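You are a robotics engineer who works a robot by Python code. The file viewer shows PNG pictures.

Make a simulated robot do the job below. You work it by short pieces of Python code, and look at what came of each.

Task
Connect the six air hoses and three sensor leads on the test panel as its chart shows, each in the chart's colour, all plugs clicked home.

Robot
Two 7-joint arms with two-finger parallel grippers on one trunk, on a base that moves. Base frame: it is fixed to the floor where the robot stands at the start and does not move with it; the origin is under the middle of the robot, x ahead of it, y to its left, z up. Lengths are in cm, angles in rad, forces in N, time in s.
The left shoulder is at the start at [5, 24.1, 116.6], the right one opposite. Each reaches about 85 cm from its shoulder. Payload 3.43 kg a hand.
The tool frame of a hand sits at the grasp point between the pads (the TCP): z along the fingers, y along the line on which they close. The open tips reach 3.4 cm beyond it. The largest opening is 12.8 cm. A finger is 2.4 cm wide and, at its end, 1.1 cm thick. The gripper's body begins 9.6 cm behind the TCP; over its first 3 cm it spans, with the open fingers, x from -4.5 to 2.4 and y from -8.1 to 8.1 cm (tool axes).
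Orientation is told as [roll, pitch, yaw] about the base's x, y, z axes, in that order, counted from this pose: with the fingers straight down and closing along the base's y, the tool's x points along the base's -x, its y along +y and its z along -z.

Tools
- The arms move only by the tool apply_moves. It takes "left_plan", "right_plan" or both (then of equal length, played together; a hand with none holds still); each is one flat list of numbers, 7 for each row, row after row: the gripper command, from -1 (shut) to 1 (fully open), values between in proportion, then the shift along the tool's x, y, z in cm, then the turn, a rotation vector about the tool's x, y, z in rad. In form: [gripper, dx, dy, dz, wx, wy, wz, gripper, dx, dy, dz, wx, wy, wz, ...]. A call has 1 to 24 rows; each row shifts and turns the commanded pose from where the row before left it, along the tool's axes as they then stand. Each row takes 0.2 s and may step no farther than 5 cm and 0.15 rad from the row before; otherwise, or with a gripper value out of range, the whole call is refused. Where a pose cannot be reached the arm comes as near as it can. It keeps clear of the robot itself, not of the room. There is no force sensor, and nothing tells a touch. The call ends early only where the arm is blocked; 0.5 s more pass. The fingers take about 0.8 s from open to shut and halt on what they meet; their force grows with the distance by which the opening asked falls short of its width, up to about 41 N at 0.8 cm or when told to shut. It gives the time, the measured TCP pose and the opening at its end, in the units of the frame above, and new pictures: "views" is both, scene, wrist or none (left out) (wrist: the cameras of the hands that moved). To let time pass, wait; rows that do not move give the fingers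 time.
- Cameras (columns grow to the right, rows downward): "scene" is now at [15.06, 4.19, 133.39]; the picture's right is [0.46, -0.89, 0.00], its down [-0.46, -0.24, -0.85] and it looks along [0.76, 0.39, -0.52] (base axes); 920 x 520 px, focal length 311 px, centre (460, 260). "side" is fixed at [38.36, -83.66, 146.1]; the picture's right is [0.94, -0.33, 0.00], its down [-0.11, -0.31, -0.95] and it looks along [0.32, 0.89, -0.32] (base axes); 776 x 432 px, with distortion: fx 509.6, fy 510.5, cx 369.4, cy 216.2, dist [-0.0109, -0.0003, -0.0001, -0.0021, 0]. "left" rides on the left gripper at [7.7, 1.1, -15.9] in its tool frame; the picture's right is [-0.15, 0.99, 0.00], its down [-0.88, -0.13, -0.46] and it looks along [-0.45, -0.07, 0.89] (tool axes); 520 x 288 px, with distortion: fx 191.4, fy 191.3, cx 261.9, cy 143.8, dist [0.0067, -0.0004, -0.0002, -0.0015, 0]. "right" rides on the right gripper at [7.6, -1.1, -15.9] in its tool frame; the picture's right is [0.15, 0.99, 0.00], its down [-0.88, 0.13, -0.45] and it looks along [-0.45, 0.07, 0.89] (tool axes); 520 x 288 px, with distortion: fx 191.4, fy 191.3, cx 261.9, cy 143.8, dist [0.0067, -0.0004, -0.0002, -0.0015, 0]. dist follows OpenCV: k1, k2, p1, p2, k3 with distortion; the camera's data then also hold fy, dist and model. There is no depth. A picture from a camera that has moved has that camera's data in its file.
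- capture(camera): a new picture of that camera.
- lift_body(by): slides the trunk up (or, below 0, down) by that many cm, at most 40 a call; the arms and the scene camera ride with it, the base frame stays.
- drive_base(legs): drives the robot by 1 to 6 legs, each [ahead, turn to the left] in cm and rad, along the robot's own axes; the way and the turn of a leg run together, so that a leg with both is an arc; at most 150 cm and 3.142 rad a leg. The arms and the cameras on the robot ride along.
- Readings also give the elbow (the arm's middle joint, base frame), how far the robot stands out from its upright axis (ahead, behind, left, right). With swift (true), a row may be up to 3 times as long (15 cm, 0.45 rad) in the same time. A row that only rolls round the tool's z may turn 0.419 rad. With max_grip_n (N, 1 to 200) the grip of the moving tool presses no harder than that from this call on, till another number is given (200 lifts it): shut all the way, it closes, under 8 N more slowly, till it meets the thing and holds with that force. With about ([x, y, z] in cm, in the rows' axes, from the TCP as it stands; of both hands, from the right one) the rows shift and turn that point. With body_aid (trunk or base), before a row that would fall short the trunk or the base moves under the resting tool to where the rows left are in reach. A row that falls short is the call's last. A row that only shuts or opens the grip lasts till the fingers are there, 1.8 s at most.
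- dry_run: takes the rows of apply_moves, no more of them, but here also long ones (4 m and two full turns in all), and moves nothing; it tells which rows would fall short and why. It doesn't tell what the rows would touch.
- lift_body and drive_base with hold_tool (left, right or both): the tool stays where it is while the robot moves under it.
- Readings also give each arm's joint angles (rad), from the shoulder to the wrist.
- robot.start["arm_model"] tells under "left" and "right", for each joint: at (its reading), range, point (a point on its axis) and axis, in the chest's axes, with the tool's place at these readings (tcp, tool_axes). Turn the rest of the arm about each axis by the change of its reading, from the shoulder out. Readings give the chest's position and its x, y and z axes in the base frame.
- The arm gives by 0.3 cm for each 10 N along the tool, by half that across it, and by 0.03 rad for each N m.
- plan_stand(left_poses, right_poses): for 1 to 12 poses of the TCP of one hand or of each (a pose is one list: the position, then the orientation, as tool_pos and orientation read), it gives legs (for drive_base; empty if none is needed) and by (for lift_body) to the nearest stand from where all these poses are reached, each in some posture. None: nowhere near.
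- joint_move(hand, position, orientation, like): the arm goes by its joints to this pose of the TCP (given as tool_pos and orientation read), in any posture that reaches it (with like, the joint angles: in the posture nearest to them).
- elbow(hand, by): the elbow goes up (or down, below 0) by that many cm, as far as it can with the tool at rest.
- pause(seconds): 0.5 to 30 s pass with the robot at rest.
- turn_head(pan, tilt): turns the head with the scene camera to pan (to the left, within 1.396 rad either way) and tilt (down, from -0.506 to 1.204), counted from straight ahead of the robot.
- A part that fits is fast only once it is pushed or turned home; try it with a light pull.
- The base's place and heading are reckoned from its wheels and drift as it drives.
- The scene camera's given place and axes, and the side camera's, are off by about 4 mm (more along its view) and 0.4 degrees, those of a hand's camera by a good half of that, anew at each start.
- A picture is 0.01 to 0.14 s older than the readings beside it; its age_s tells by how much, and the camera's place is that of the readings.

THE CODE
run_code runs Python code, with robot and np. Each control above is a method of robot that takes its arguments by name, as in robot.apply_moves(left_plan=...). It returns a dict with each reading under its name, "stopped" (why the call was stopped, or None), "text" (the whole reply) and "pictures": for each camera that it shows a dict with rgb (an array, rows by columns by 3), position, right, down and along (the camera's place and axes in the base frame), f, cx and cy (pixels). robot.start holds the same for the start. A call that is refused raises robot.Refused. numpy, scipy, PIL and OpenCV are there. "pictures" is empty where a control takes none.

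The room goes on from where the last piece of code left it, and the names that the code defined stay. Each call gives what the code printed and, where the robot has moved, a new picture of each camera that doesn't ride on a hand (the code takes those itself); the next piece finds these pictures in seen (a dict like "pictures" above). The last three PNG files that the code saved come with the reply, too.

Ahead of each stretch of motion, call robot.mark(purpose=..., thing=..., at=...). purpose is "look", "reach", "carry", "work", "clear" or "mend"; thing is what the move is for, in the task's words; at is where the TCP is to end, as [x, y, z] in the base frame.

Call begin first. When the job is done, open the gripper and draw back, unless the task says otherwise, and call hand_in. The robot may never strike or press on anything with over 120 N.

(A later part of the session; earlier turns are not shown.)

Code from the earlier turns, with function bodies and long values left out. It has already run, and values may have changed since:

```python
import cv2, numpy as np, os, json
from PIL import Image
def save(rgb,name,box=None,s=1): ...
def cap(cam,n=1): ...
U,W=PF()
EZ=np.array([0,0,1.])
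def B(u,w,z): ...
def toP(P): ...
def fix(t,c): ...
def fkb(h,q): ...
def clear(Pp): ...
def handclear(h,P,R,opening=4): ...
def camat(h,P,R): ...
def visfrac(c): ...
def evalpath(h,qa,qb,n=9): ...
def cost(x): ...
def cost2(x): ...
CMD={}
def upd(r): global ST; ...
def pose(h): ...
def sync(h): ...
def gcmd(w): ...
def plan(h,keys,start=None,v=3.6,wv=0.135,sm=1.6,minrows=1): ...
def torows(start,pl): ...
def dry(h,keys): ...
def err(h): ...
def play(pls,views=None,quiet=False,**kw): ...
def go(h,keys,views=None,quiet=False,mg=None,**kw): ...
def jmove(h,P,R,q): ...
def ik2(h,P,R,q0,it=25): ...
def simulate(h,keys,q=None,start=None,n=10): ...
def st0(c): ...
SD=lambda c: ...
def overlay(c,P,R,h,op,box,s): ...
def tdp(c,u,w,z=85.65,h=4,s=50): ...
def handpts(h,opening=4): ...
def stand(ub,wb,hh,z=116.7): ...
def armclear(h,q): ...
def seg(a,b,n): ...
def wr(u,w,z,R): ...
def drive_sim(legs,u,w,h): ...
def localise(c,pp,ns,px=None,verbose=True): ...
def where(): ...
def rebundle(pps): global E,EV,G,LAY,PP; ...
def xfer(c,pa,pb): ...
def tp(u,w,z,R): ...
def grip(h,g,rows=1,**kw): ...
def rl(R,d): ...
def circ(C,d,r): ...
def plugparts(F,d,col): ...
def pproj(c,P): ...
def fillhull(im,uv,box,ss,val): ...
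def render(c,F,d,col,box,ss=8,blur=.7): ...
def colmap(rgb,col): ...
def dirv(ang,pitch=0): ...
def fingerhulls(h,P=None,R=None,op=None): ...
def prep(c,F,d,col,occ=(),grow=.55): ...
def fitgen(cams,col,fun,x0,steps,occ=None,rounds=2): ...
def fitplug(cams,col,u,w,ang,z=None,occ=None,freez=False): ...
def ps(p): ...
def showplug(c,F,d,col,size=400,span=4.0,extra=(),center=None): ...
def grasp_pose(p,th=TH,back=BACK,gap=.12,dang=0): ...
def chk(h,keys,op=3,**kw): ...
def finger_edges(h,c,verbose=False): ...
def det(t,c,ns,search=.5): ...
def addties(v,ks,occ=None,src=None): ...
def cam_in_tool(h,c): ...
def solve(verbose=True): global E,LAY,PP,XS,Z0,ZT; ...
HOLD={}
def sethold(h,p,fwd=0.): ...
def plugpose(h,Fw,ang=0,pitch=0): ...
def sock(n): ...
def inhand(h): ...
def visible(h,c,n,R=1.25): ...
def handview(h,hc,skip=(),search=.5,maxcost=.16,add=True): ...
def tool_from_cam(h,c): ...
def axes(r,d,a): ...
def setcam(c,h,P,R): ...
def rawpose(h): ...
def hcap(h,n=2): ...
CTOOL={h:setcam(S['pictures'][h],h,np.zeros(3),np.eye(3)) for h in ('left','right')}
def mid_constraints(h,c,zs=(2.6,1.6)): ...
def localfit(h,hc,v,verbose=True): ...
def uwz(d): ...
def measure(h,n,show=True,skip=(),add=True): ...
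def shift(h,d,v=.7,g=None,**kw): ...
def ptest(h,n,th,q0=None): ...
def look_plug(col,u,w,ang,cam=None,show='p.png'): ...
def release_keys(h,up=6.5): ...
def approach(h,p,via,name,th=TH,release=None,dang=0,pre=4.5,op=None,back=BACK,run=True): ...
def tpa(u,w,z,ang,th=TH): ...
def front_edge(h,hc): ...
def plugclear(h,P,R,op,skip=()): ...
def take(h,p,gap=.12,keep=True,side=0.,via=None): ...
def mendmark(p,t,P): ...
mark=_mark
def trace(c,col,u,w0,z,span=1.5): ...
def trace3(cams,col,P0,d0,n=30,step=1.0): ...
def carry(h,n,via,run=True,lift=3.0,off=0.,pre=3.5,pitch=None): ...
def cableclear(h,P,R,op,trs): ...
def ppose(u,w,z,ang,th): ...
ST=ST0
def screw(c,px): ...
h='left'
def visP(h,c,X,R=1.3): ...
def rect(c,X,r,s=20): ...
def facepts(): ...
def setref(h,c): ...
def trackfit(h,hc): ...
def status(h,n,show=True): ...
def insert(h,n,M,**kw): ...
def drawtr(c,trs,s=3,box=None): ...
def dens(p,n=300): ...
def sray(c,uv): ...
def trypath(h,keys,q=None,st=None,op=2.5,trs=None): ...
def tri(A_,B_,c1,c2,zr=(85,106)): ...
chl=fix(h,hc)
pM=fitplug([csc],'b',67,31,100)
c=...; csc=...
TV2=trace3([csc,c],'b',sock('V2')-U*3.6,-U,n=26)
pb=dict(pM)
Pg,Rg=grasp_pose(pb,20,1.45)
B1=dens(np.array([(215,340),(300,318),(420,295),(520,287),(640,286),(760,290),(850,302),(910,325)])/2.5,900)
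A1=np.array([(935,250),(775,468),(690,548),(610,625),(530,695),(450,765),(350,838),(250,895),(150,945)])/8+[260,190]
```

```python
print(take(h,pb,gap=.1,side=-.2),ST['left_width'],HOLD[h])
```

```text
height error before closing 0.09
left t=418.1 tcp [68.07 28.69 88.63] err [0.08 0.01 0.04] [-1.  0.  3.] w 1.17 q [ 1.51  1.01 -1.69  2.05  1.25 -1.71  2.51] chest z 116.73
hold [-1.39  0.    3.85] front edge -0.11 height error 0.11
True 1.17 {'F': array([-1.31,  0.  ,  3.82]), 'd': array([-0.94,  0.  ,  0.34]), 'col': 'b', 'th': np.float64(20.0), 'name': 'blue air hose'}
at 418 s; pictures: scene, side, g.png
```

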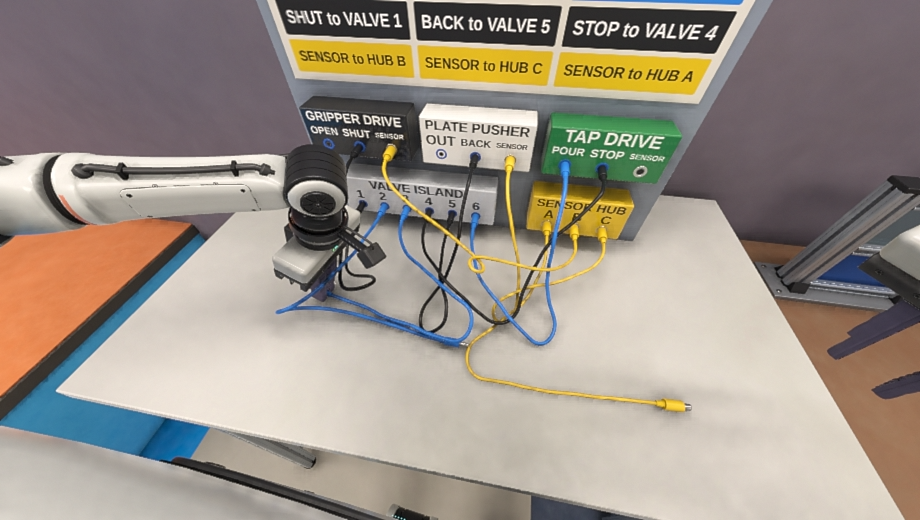

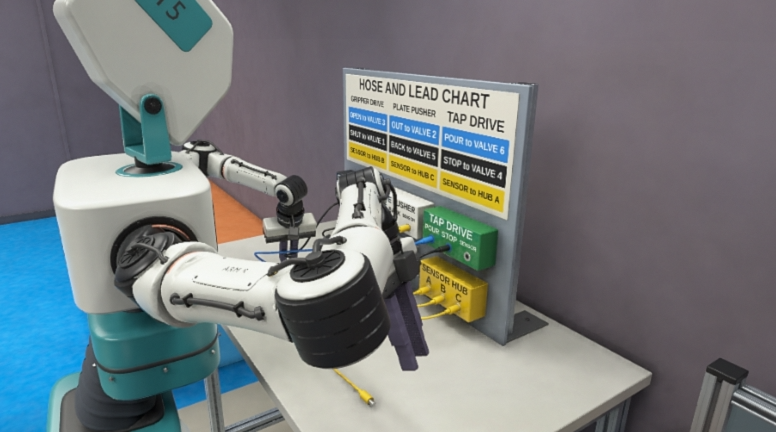

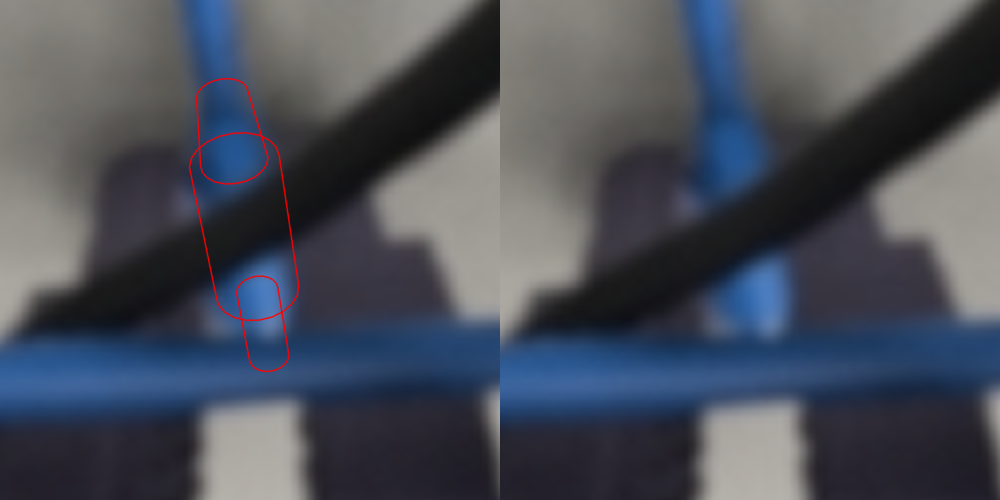

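```python
M=carry(h,'G1',[(69.3,36,89.5,76),(72,39,97,50),(76,36,104,14)],lift=1.2,off=.6)
```

```text
plugs (3.3, 'G2') at the end (3.3, 'G2')
rows 16 clear 2.7 q [ 2.2   1.04 -2.02  1.66  1.68 -1.37  0.65] margin 0.32 err 0.00
left t=421.7 tcp [ 81.46  31.17 107.08] err [-0.09 -0.03 -0.01] [-4. -2. -3.] w 1.17 q [ 1.83  1.07 -1.51  1.66  1.5  -1.57  0.66] chest z 116.58
P1 0.06 [0.03 0.05]
local [ 0.    0.02  0.   -0.3   0.06 -0.23] res px 0.00
tip-socket [-1.08  0.04  0.05] dir [1. 0. 0.] | by readings [-1.1   0.04  0.02] | by cmd [-1.  0.  0.]
at 422 s; pictures: scene, side, m.png
```

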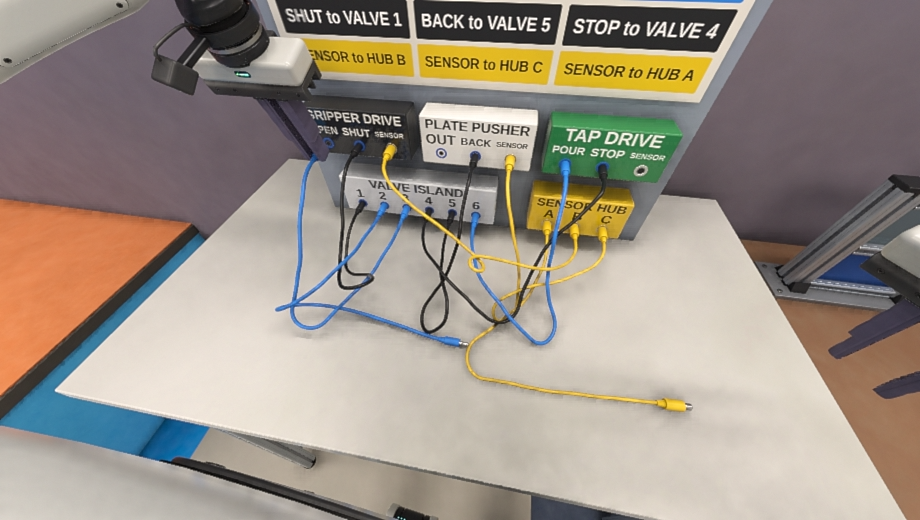

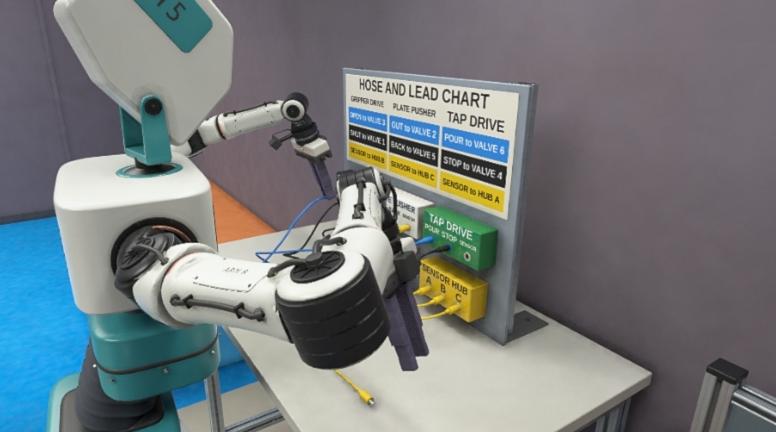

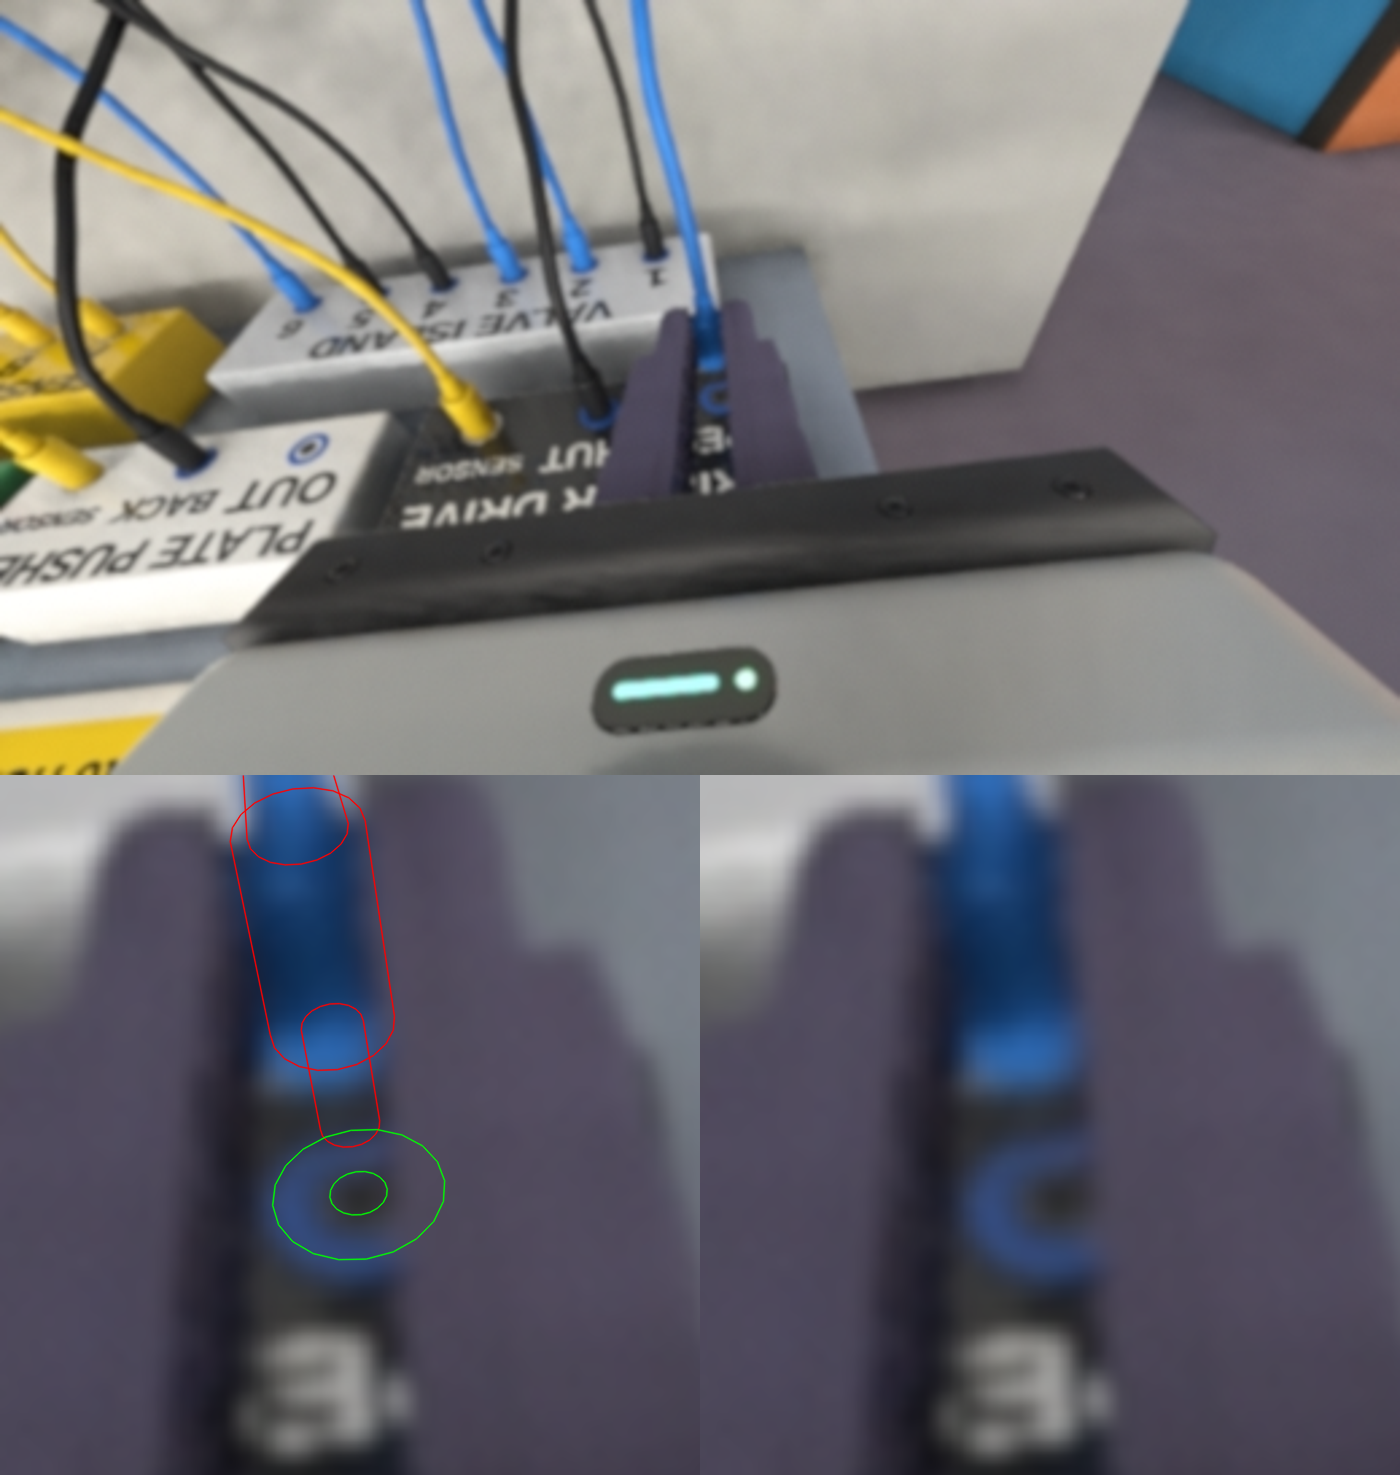

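```python
e=front_edge(h,M['hc']);print(e)
HOLD[h]['F']=HOLD[h]['F']+HOLD[h]['d']*.12
M=measure(h,'G1',show=False,add=False)
ok=insert(h,'G1',M,dz=.02,over=.95)
```

```text
0.31536712726294913
P1 0.06 [0.03 0.05]
local [ 0.    0.02  0.   -0.29  0.06 -0.23] res px 0.00
tip-socket [-0.96  0.04  0.05] dir [1. 0. 0.] | by readings [-0.98  0.04  0.03] | by cmd [-0.88  0.    0.  ]
ref patches 31
P1 0.10 [0.01 0.04]
tracked 25 median px 0.09 F-socket seen [0.03 0.06 0.06] read [ 0.08  0.01 -0.05] cmd [ 1.03 -0.04 -0.03] rot err [-6. 24. -1.]
P1 0.09 [-0.01 -0.02]
tracked 25 median px 0.10 F-socket seen [-0.    0.08  0.02] read [ 0.09  0.01 -0.05] cmd [-0.27 -0.04 -0.03] rot err [-3. -9. -1.]
G1 HOME AND HOLDS width 1.17
at 424 s; pictures: scene, side, i.png
```

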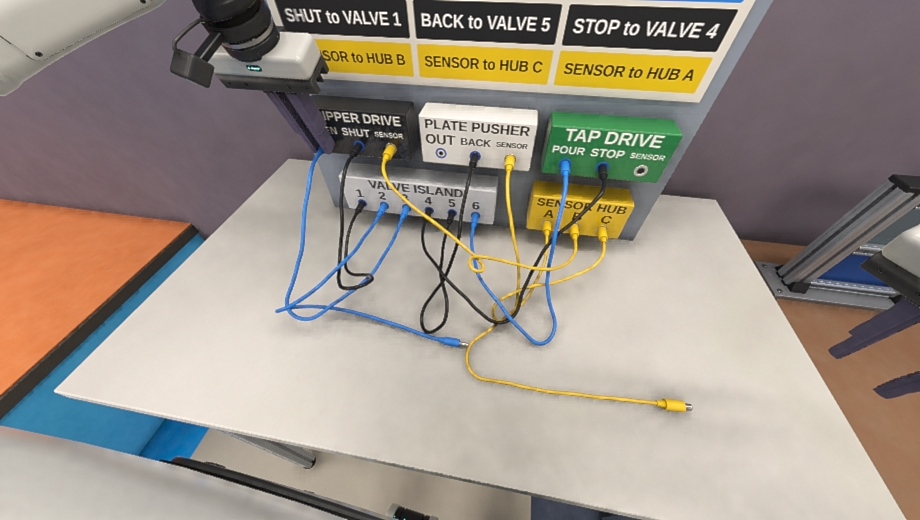

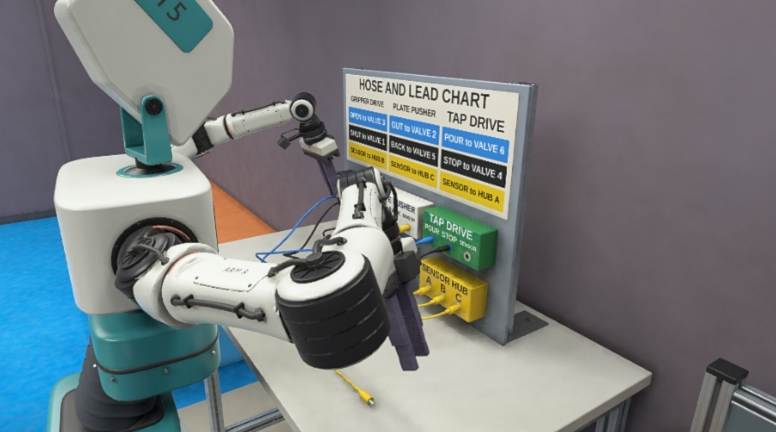

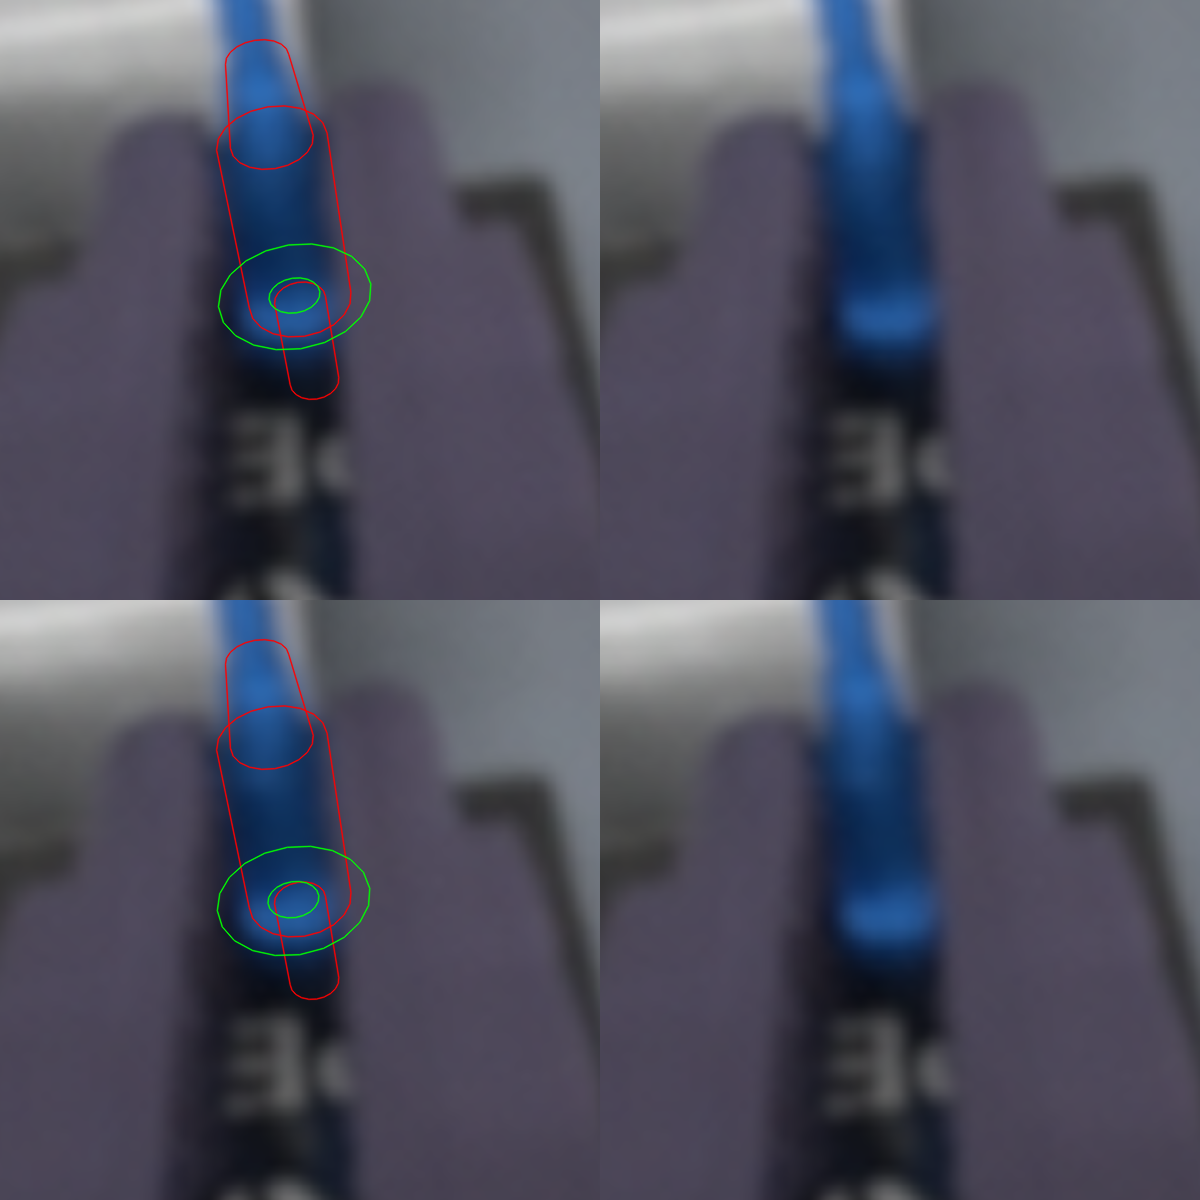

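```python
csc=fix('scene',cap('scene',3));save(csc['rgb'],'a.png',(390,190,570,400),6)
pL=fitplug([csc],'b',62.3,5.5,-100);print(ps(pL));save(showplug(csc,pL['F'],pL['d'],'b',500,5),'p.png')
save(chl['rgb'],'b.png',(90,0,280,200),6)
```

```text
b u=62.64 w=5.27 z=85.49 ang=-92.4 score=0.992
at 424 s; pictures: a.png, p.png, b.png
```

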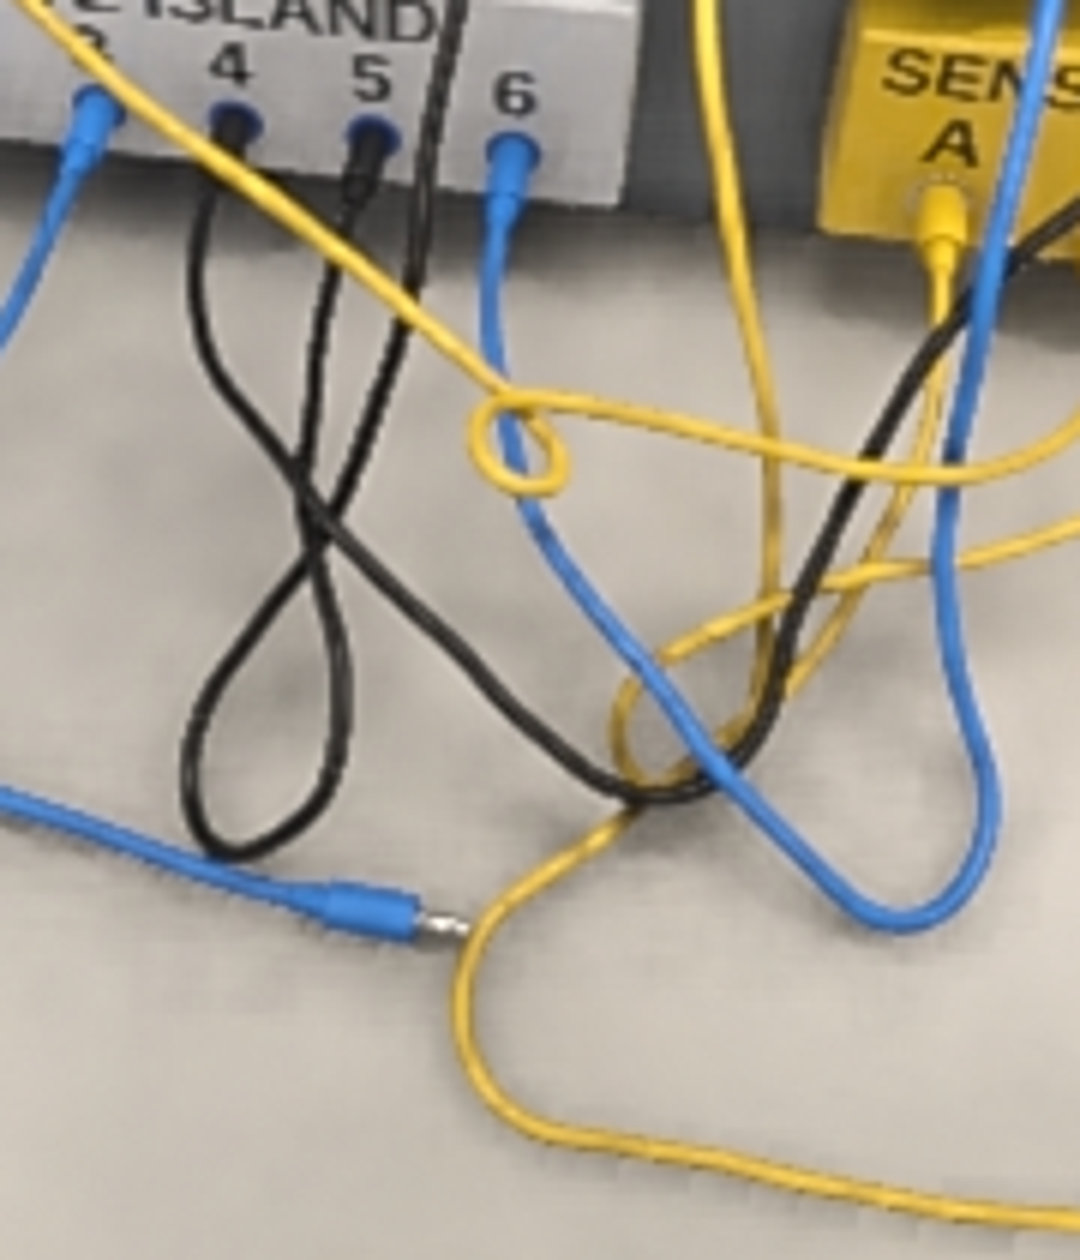

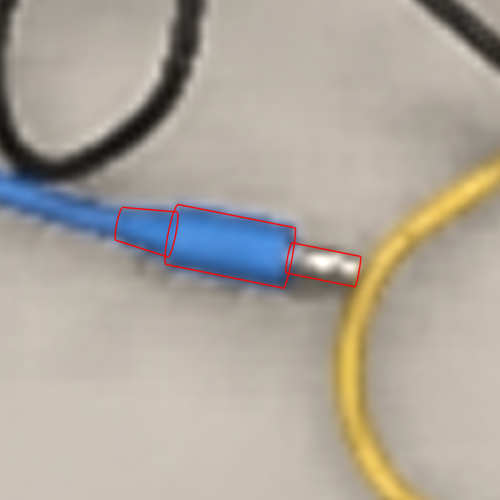

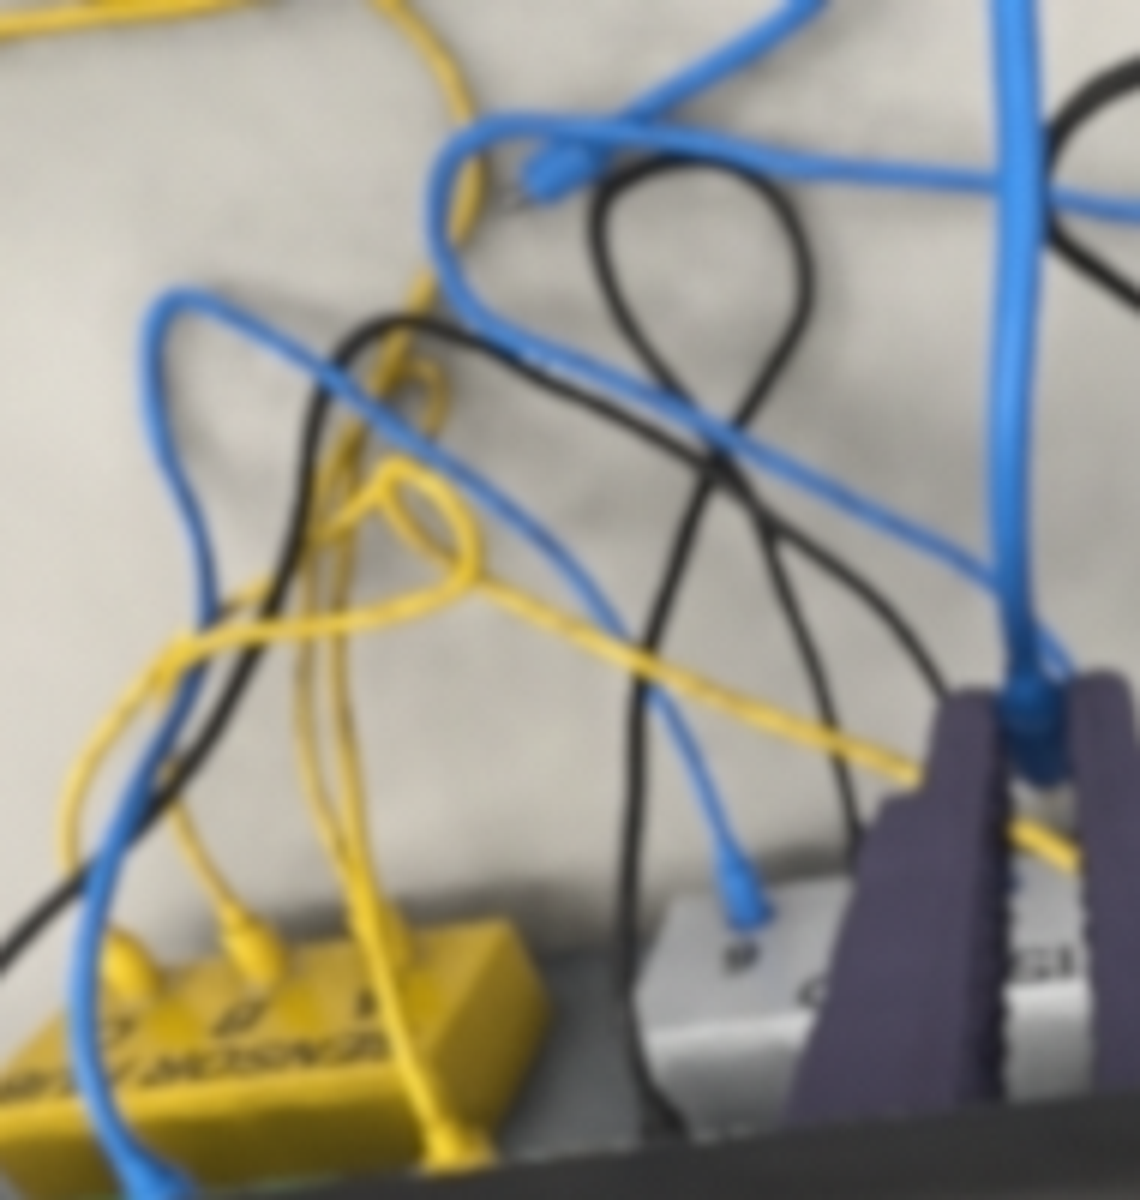

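```python
A1=np.array([(450,50),(410,300),(350,480),(280,600),(205,705),(188,790),(225,852),(290,830),(335,770),(340,670),(315,560),(305,430)])/6+[390,190]
B1=dens(np.array([(670,1130),(630,980),(635,760),(660,610),(715,470),(770,370),(805,290),(785,205),(720,160),(640,170),(598,215),(620,305),(680,395),(750,500),(800,640),(855,840)])/6+[90,0],1200)
tri(A1,B1,csc,chl);print()
A2=np.array([(30,15),(200,150),(400,310),(500,390),(560,460),(520,490),(480,450),(540,402),(700,432),(880,470)])/6+[390,190]
B2=dens(np.array([(1080,860),(920,780),(700,690),(480,580),(410,530),(388,480),(420,470),(465,530),(460,590),(380,615),(230,635),(160,675)])/6+[90,0],1200)
tri(A2,B2,csc,chl);print()
A3=np.array([(200,230),(215,370),(330,520),(480,670),(600,780),(690,790),(770,710)])/6+[390,190]
B3=dens(np.array([(940,690),(860,585),(720,470),(560,390),(440,325),(370,332),(320,410),(300,540),(250,660)])/6+[90,0],1200)
tri(A3,B3,csc,chl)
```

```text
[[78.4, 5.9, 101.4]]
[[84.7, 8.2, 86.0], [74.7, 6.3, 96.1]]
[[75.7, 8.4, 87.1], [71.9, 7.5, 91.8]]
[[69.8, 9.1, 88.8], [66.5, 8.1, 93.4]]
[[67.6, 11.0, 86.2], [63.2, 9.2, 93.4]]
[[63.1, 10.0, 89.5]]
[[63.2, 9.3, 86.4]]
[[63.4, 7.5, 87.8]]
[[64.5, 6.5, 89.2]]
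[[67.4, 6.9, 89.3]]
[[70.8, 8.3, 89.4], [70.7, 8.3, 89.6]]
[[74.4, 9.3, 90.6], [71.1, 8.4, 94.6]]

[[79.8, 17.7, 100.1]]
[[76.4, 12.1, 99.0]]
[[75.6, 6.7, 94.8], [75.5, 6.7, 94.9], [75.4, 6.7, 95.0], [69.4, 5.5, 101.1], [68.0, 5.3, 102.5]]
[[72.8, 3.6, 95.1], [72.7, 3.6, 95.2], [72.5, 3.6, 95.4], [72.3, 3.5, 95.7], [72.1, 3.5, 95.8], [72.0, 3.5, 96.0], [71.9, 3.5, 96.2], [71.7, 3.5, 96.4], [71.5, 3.5, 96.6], [71.3, 3.4, 96.8], [71.0, 3.4, 97.1], [70.4, 3.3, 97.8], [70.0, 3.3, 98.2]]
[[77.4, 2.2, 87.2], [77.2, 2.2, 87.6], [71.5, 1.8, 94.2], [71.1, 1.8, 94.6], [69.9, 1.7, 96.1]]
[[69.6, 2.6, 95.1], [68.3, 2.5, 96.6]]
[[69.1, 3.6, 97.0], [68.0, 3.5, 98.2]]
[[71.5, 2.4, 96.3]]
[[72.1, -1.6, 95.2]]
[[72.6, -6.3, 94.2]]

[]
[[76.2, 12.4, 90.7], [66.0, 8.8, 102.2], [65.9, 8.8, 102.2], [65.7, 8.8, 102.4], [65.6, 8.7, 102.6], [65.4, 8.7, 102.8], [65.2, 8.6, 103.0]]
[[67.9, 7.1, 95.0], [65.8, 6.5, 97.8]]
[[67.6, 3.2, 90.0], [67.5, 3.2, 90.2], [65.7, 3.0, 92.8]]
[[66.0, -0.2, 88.2]]
[[66.5, -2.6, 87.4]]
[[68.8, -4.4, 88.3]]
at 424 s; pictures: none, as the robot has not moved
```

```python
KP=np.array([B(*p) for p in [(78.4,5.9,101.4),(74.7,6.3,96.1),(71.9,7.5,91.8),(69.8,9.1,89.5),(66,10.3,89),(63.1,10,89),(62.3,9,88.3),(63.2,7.4,88.4),(64.5,6.5,89.2),(67.4,6.9,89.3),(70.8,8.3,89.4),(74.4,9.3,90.6)]]);KP=np.vstack([np.linspace(a,b,6) for a,b in zip(KP[:-1],KP[1:])])
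KY=np.array([B(*p) for p in [(82.7,19.8,104),(79.8,17.7,101),(76.4,12.1,99),(71,3.5,97),(68.5,2.5,96.5),(68.5,3.6,97.5),(71.5,2.4,96.3),(72.1,-1.6,95.2),(72.6,-6.3,94.2)]]);KY=np.vstack([np.linspace(a,b,6) for a,b in zip(KY[:-1],KY[1:])])
KT=np.array([B(*p) for p in [(76.2,12.4,90.7),(71,7.7,91),(67.6,3.2,90),(66,-.2,88.2),(66.5,-2.6,87.4),(68.8,-4.4,88.3)]]);KT=np.vstack([np.linspace(a,b,6) for a,b in zip(KT[:-1],KT[1:])])
trs=dict(p=KP,y=KY,t=KT)
op=2.5;g=gcmd(op);Pg,Rg=grasp_pose(pL,20,1.45);Ppre=Pg+EZ*3.2+pL['d']*1.4
via=[tpa(75,24,109,-25,18),tpa(67,10,105,-75,16),tpa(62.6,5,96,-92,20)]
keys=release_keys(h,5)+[(k_[0],k_[1],g) for k_ in via]+[(Ppre,Rg,g,2.5)]
trypath(h,keys+[(Pg+EZ*1+pL['d']*1.9,Rg),(Pg,Rg)],op=2.5,trs=trs)
if chk(h,keys,op):
    mark('clear','blue air hose',keys[1][0]);grip(h,g,quiet=True)
    mark('reach','blue air hose',Pg);go(h,keys)
    csc=fix('scene',cap('scene',2))
    hc=hcap(h);c=fix(h,hc);q1=fitplug([c],'b',pL['u'],pL['w'],pL['ang'],occ=[fingerhulls(h)])
    print(ps(pL),ps(q1),sep='\n')
    big=np.array(Image.fromarray(hc['rgb']).resize((1300,720),Image.BICUBIC))
    save(np.vstack([big,np.hstack([showplug(csc,pL['F'],pL['d'],'b',650,7),showplug(c,q1['F'],q1['d'],'b',650,4.5)])]),'p.png')
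```

```text
[ 84.3  31.2 105.8] [ 1.88  1.02 -1.55  1.57  1.53 -1.58  0.62] margin 0.43 0.0 elbow [ 51.  47. 122.] arm 11.4 cable 8.4
[ 83.   31.2 108.6] [ 2.03  1.02 -1.66  1.58  1.61 -1.6   0.62] margin 0.41 0.0 elbow [ 50.  47. 124.] arm 12.7 cable 8.9
[ 75.  24. 109.] [ 2.15  1.09 -1.7   1.85  1.81 -1.58  0.42] margin 0.41 0.0 elbow [ 48.  48. 125.] arm 19.1 cable 7.6
[ 67.  10. 105.] [ 2.02  0.89 -1.62  2.    1.98 -1.44 -0.1 ] margin 0.44 0.0 elbow [ 53.  44. 126.] arm 21.4 cable 8.3
[62.6  5.  96. ] [ 1.82  0.85 -1.69  2.16  1.83 -1.2  -0.25] margin 0.35 0.0 elbow [ 55.  43. 122.] arm 21.0 cable 2.7
[62.6  4.1 88.6] [ 1.69  0.81 -1.8   2.16  1.64 -1.07 -0.23] margin 0.35 0.0 elbow [ 56.  42. 119.] arm 18.8 cable 0.6
[62.6  3.6 86.4] [ 1.64  0.79 -1.83  2.14  1.58 -1.03 -0.21] margin 0.36 0.0 elbow [ 57.  42. 118.] arm 18.6 cable 0.3
[62.7  5.5 85.4] [ 1.63  0.85 -1.85  2.15  1.56 -1.02 -0.26] margin 0.36 0.0 elbow [ 56.  43. 117.] arm 18.4 cable -1.1
rows 20 clear 0.8 q [ 1.67  0.81 -1.78  2.16  1.63 -1.08 -0.23] margin 0.35 err 0.00
left t=429.3 tcp [62.49  5.12 91.82] err [-0.16 -0.17  0.01] [-1.  3. -1.] w 2.54 q [ 1.47  0.83 -1.54  2.16  1.56 -1.23 -0.22] chest z 116.37
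b u=62.64 w=5.27 z=85.49 ang=-92.4 score=0.992
b u=62.50 w=5.00 z=85.49 ang=-92.0 score=0.973
at 429 s; pictures: scene, side, p.png
```

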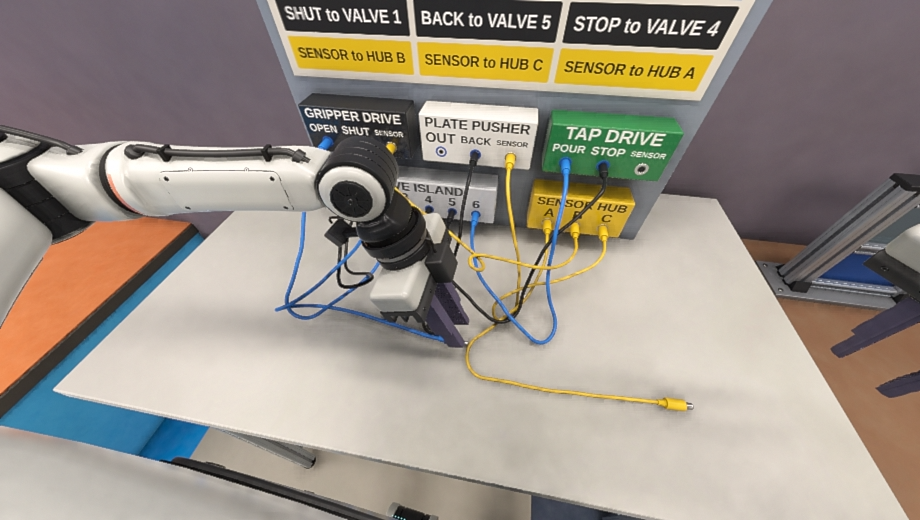

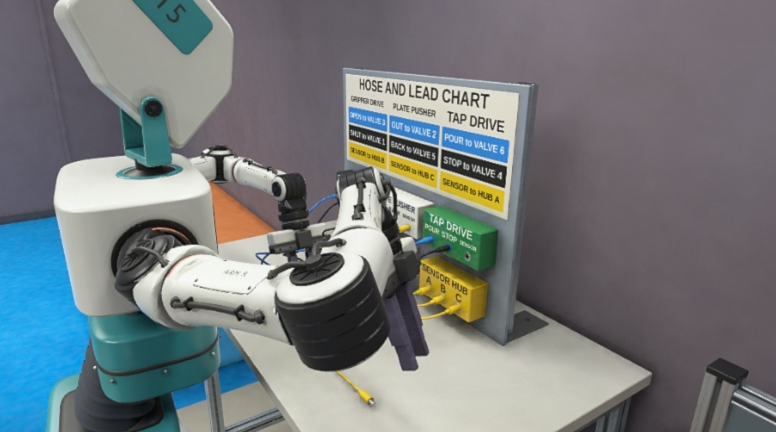

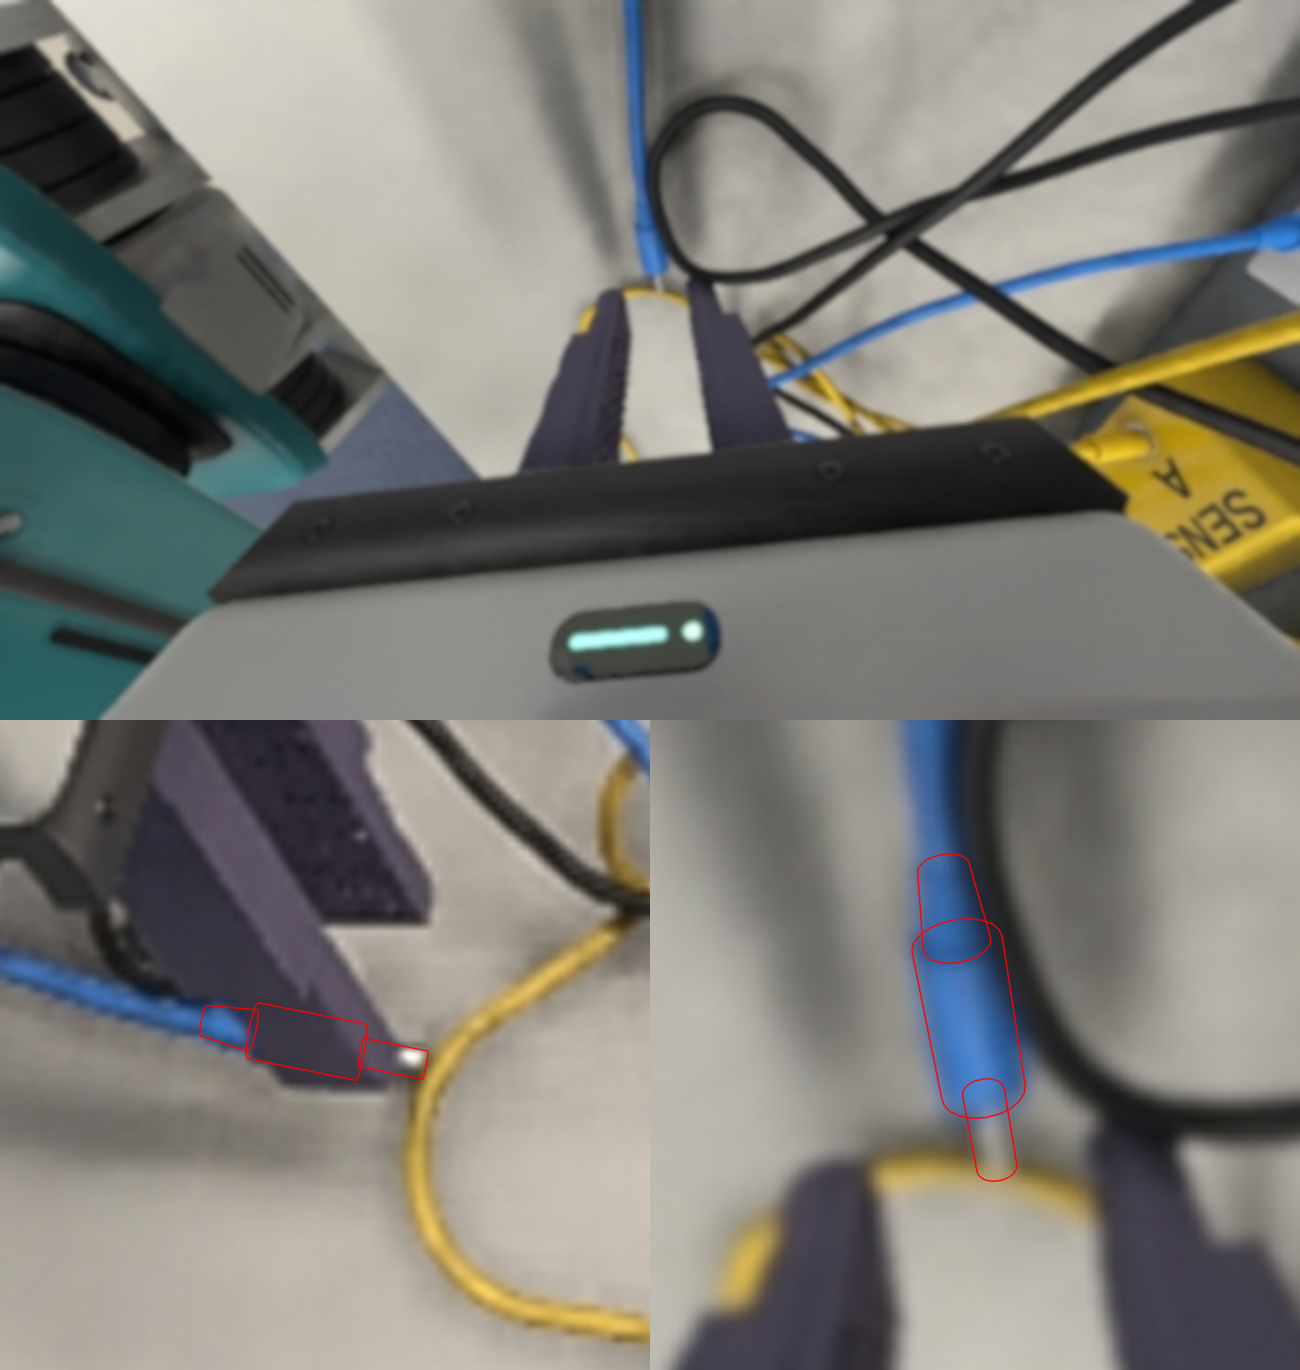

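```python
pb=dict(q1);pb['F']=(q1['F']+pL['F'])/2;pb.update(th=20,dang=0,back=1.5,name='blue air hose')
d=pb['d']
print(take(h,pb,gap=.1,side=-.15,via=[d*1.7+EZ*1.2,d*.7+EZ*.3]),ST['left_width'],HOLD[h])
```

```text
height error before closing -0.04
left t=431.0 tcp [62.5   6.6  88.56] err [ 0.03 -0.01 -0.03] [-0.  1.  8.] w 1.16 q [ 1.4   0.87 -1.58  2.16  1.49 -1.18 -0.26] chest z 116.37
hold [-1.43  0.    3.81] front edge -0.05 height error -0.04
True 1.16 {'F': array([-1.4,  0. ,  3.8]), 'd': array([-0.94,  0.  ,  0.34]), 'col': 'b', 'th': np.float64(20.0), 'name': 'blue air hose'}
at 431 s; pictures: scene, side, g.png
```

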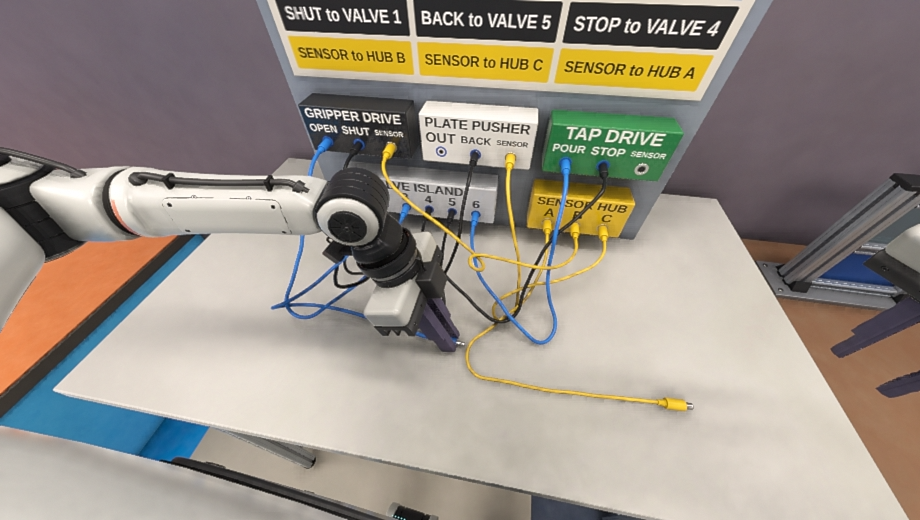

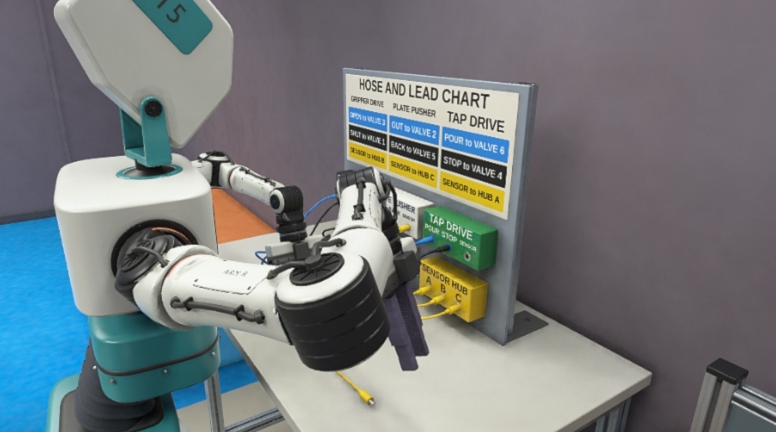

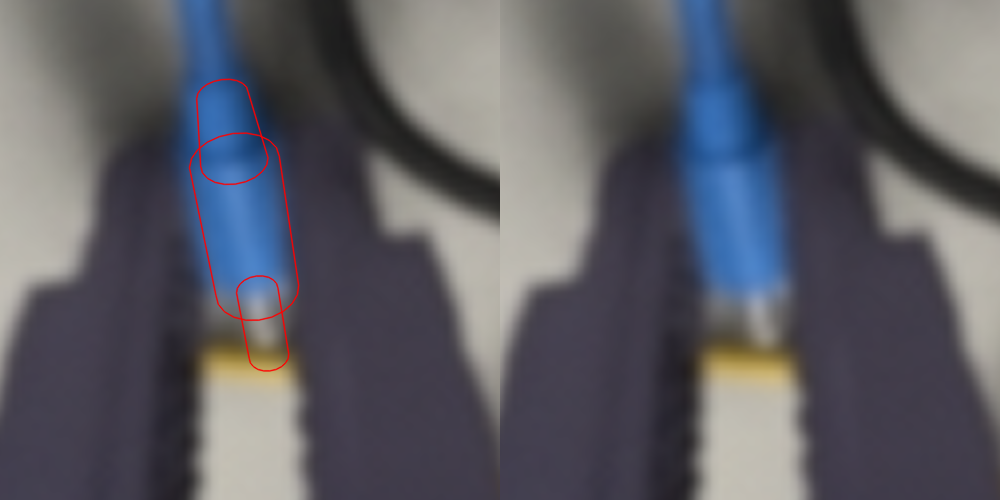

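```python
hc=hcap(h);print(front_edge(h,hc));ct=dict(fix(h,CTOOL[h]),rgb=hc['rgb']);H=HOLD[h]
csc=fix('scene',cap('scene',4));F_,d_=inhand(h)[:2]
save(np.vstack([np.hstack([showplug(ct,H['F'],H['d'],'b',600,3.5),showplug(ct,H['F']+[0,1e3,0],H['d'],'b',600,3.5,center=H['F']-H['d']*.8)]),np.hstack([showplug(csc,F_,d_,'b',600,4),showplug(csc,F_+EZ*1e3,d_,'b',600,4,center=F_-d_*.8)])]),'a.png')
```

```text
-0.05151492152580381
at 431 s; pictures: a.png
```

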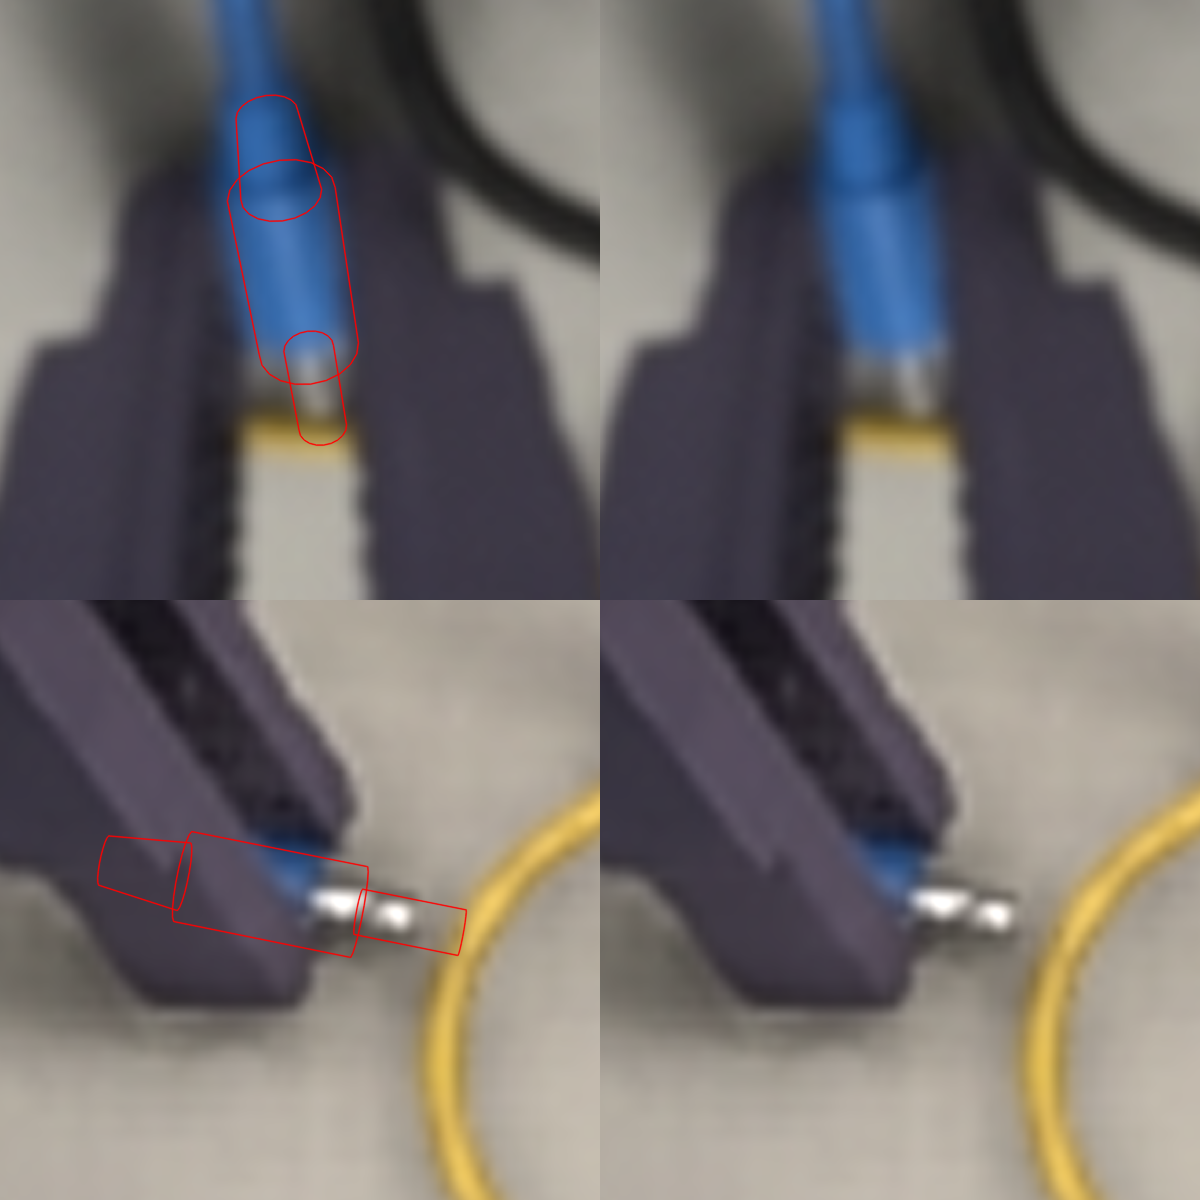

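```python
pb2=dict(pb);pb2['F']=inhand(h)[0]-d*.5;pb2['F'][2]=85.49;pb2['back']=1.55
mark('mend','blue air hose',grasp_pose(pb2,20,1.55)[0]);grip(h,gcmd(2.0),quiet=True)
print(take(h,pb2,gap=.1),ST['left_width'],HOLD[h])
csc=fix('scene',cap('scene',4));F_,d_=inhand(h)[:2];save(showplug(csc,F_,d_,'b',600,4),'a.png')
```

```text
height error before closing 0.01
left t=433.4 tcp [62.52  7.12 88.63] err [ 0.02 -0.05  0.04] [-1.  1.  6.] w 1.17 q [ 1.4   0.89 -1.58  2.16  1.49 -1.18 -0.28] chest z 116.37
hold [-1.47  0.    3.84] front edge -0.62 height error 0.01
True 1.17 {'F': array([-1.47,  0.  ,  3.84]), 'd': array([-0.94,  0.  ,  0.34]), 'col': 'b', 'th': np.float64(20.0), 'name': 'blue air hose'}
at 433 s; pictures: scene, side, g.png, a.png
```

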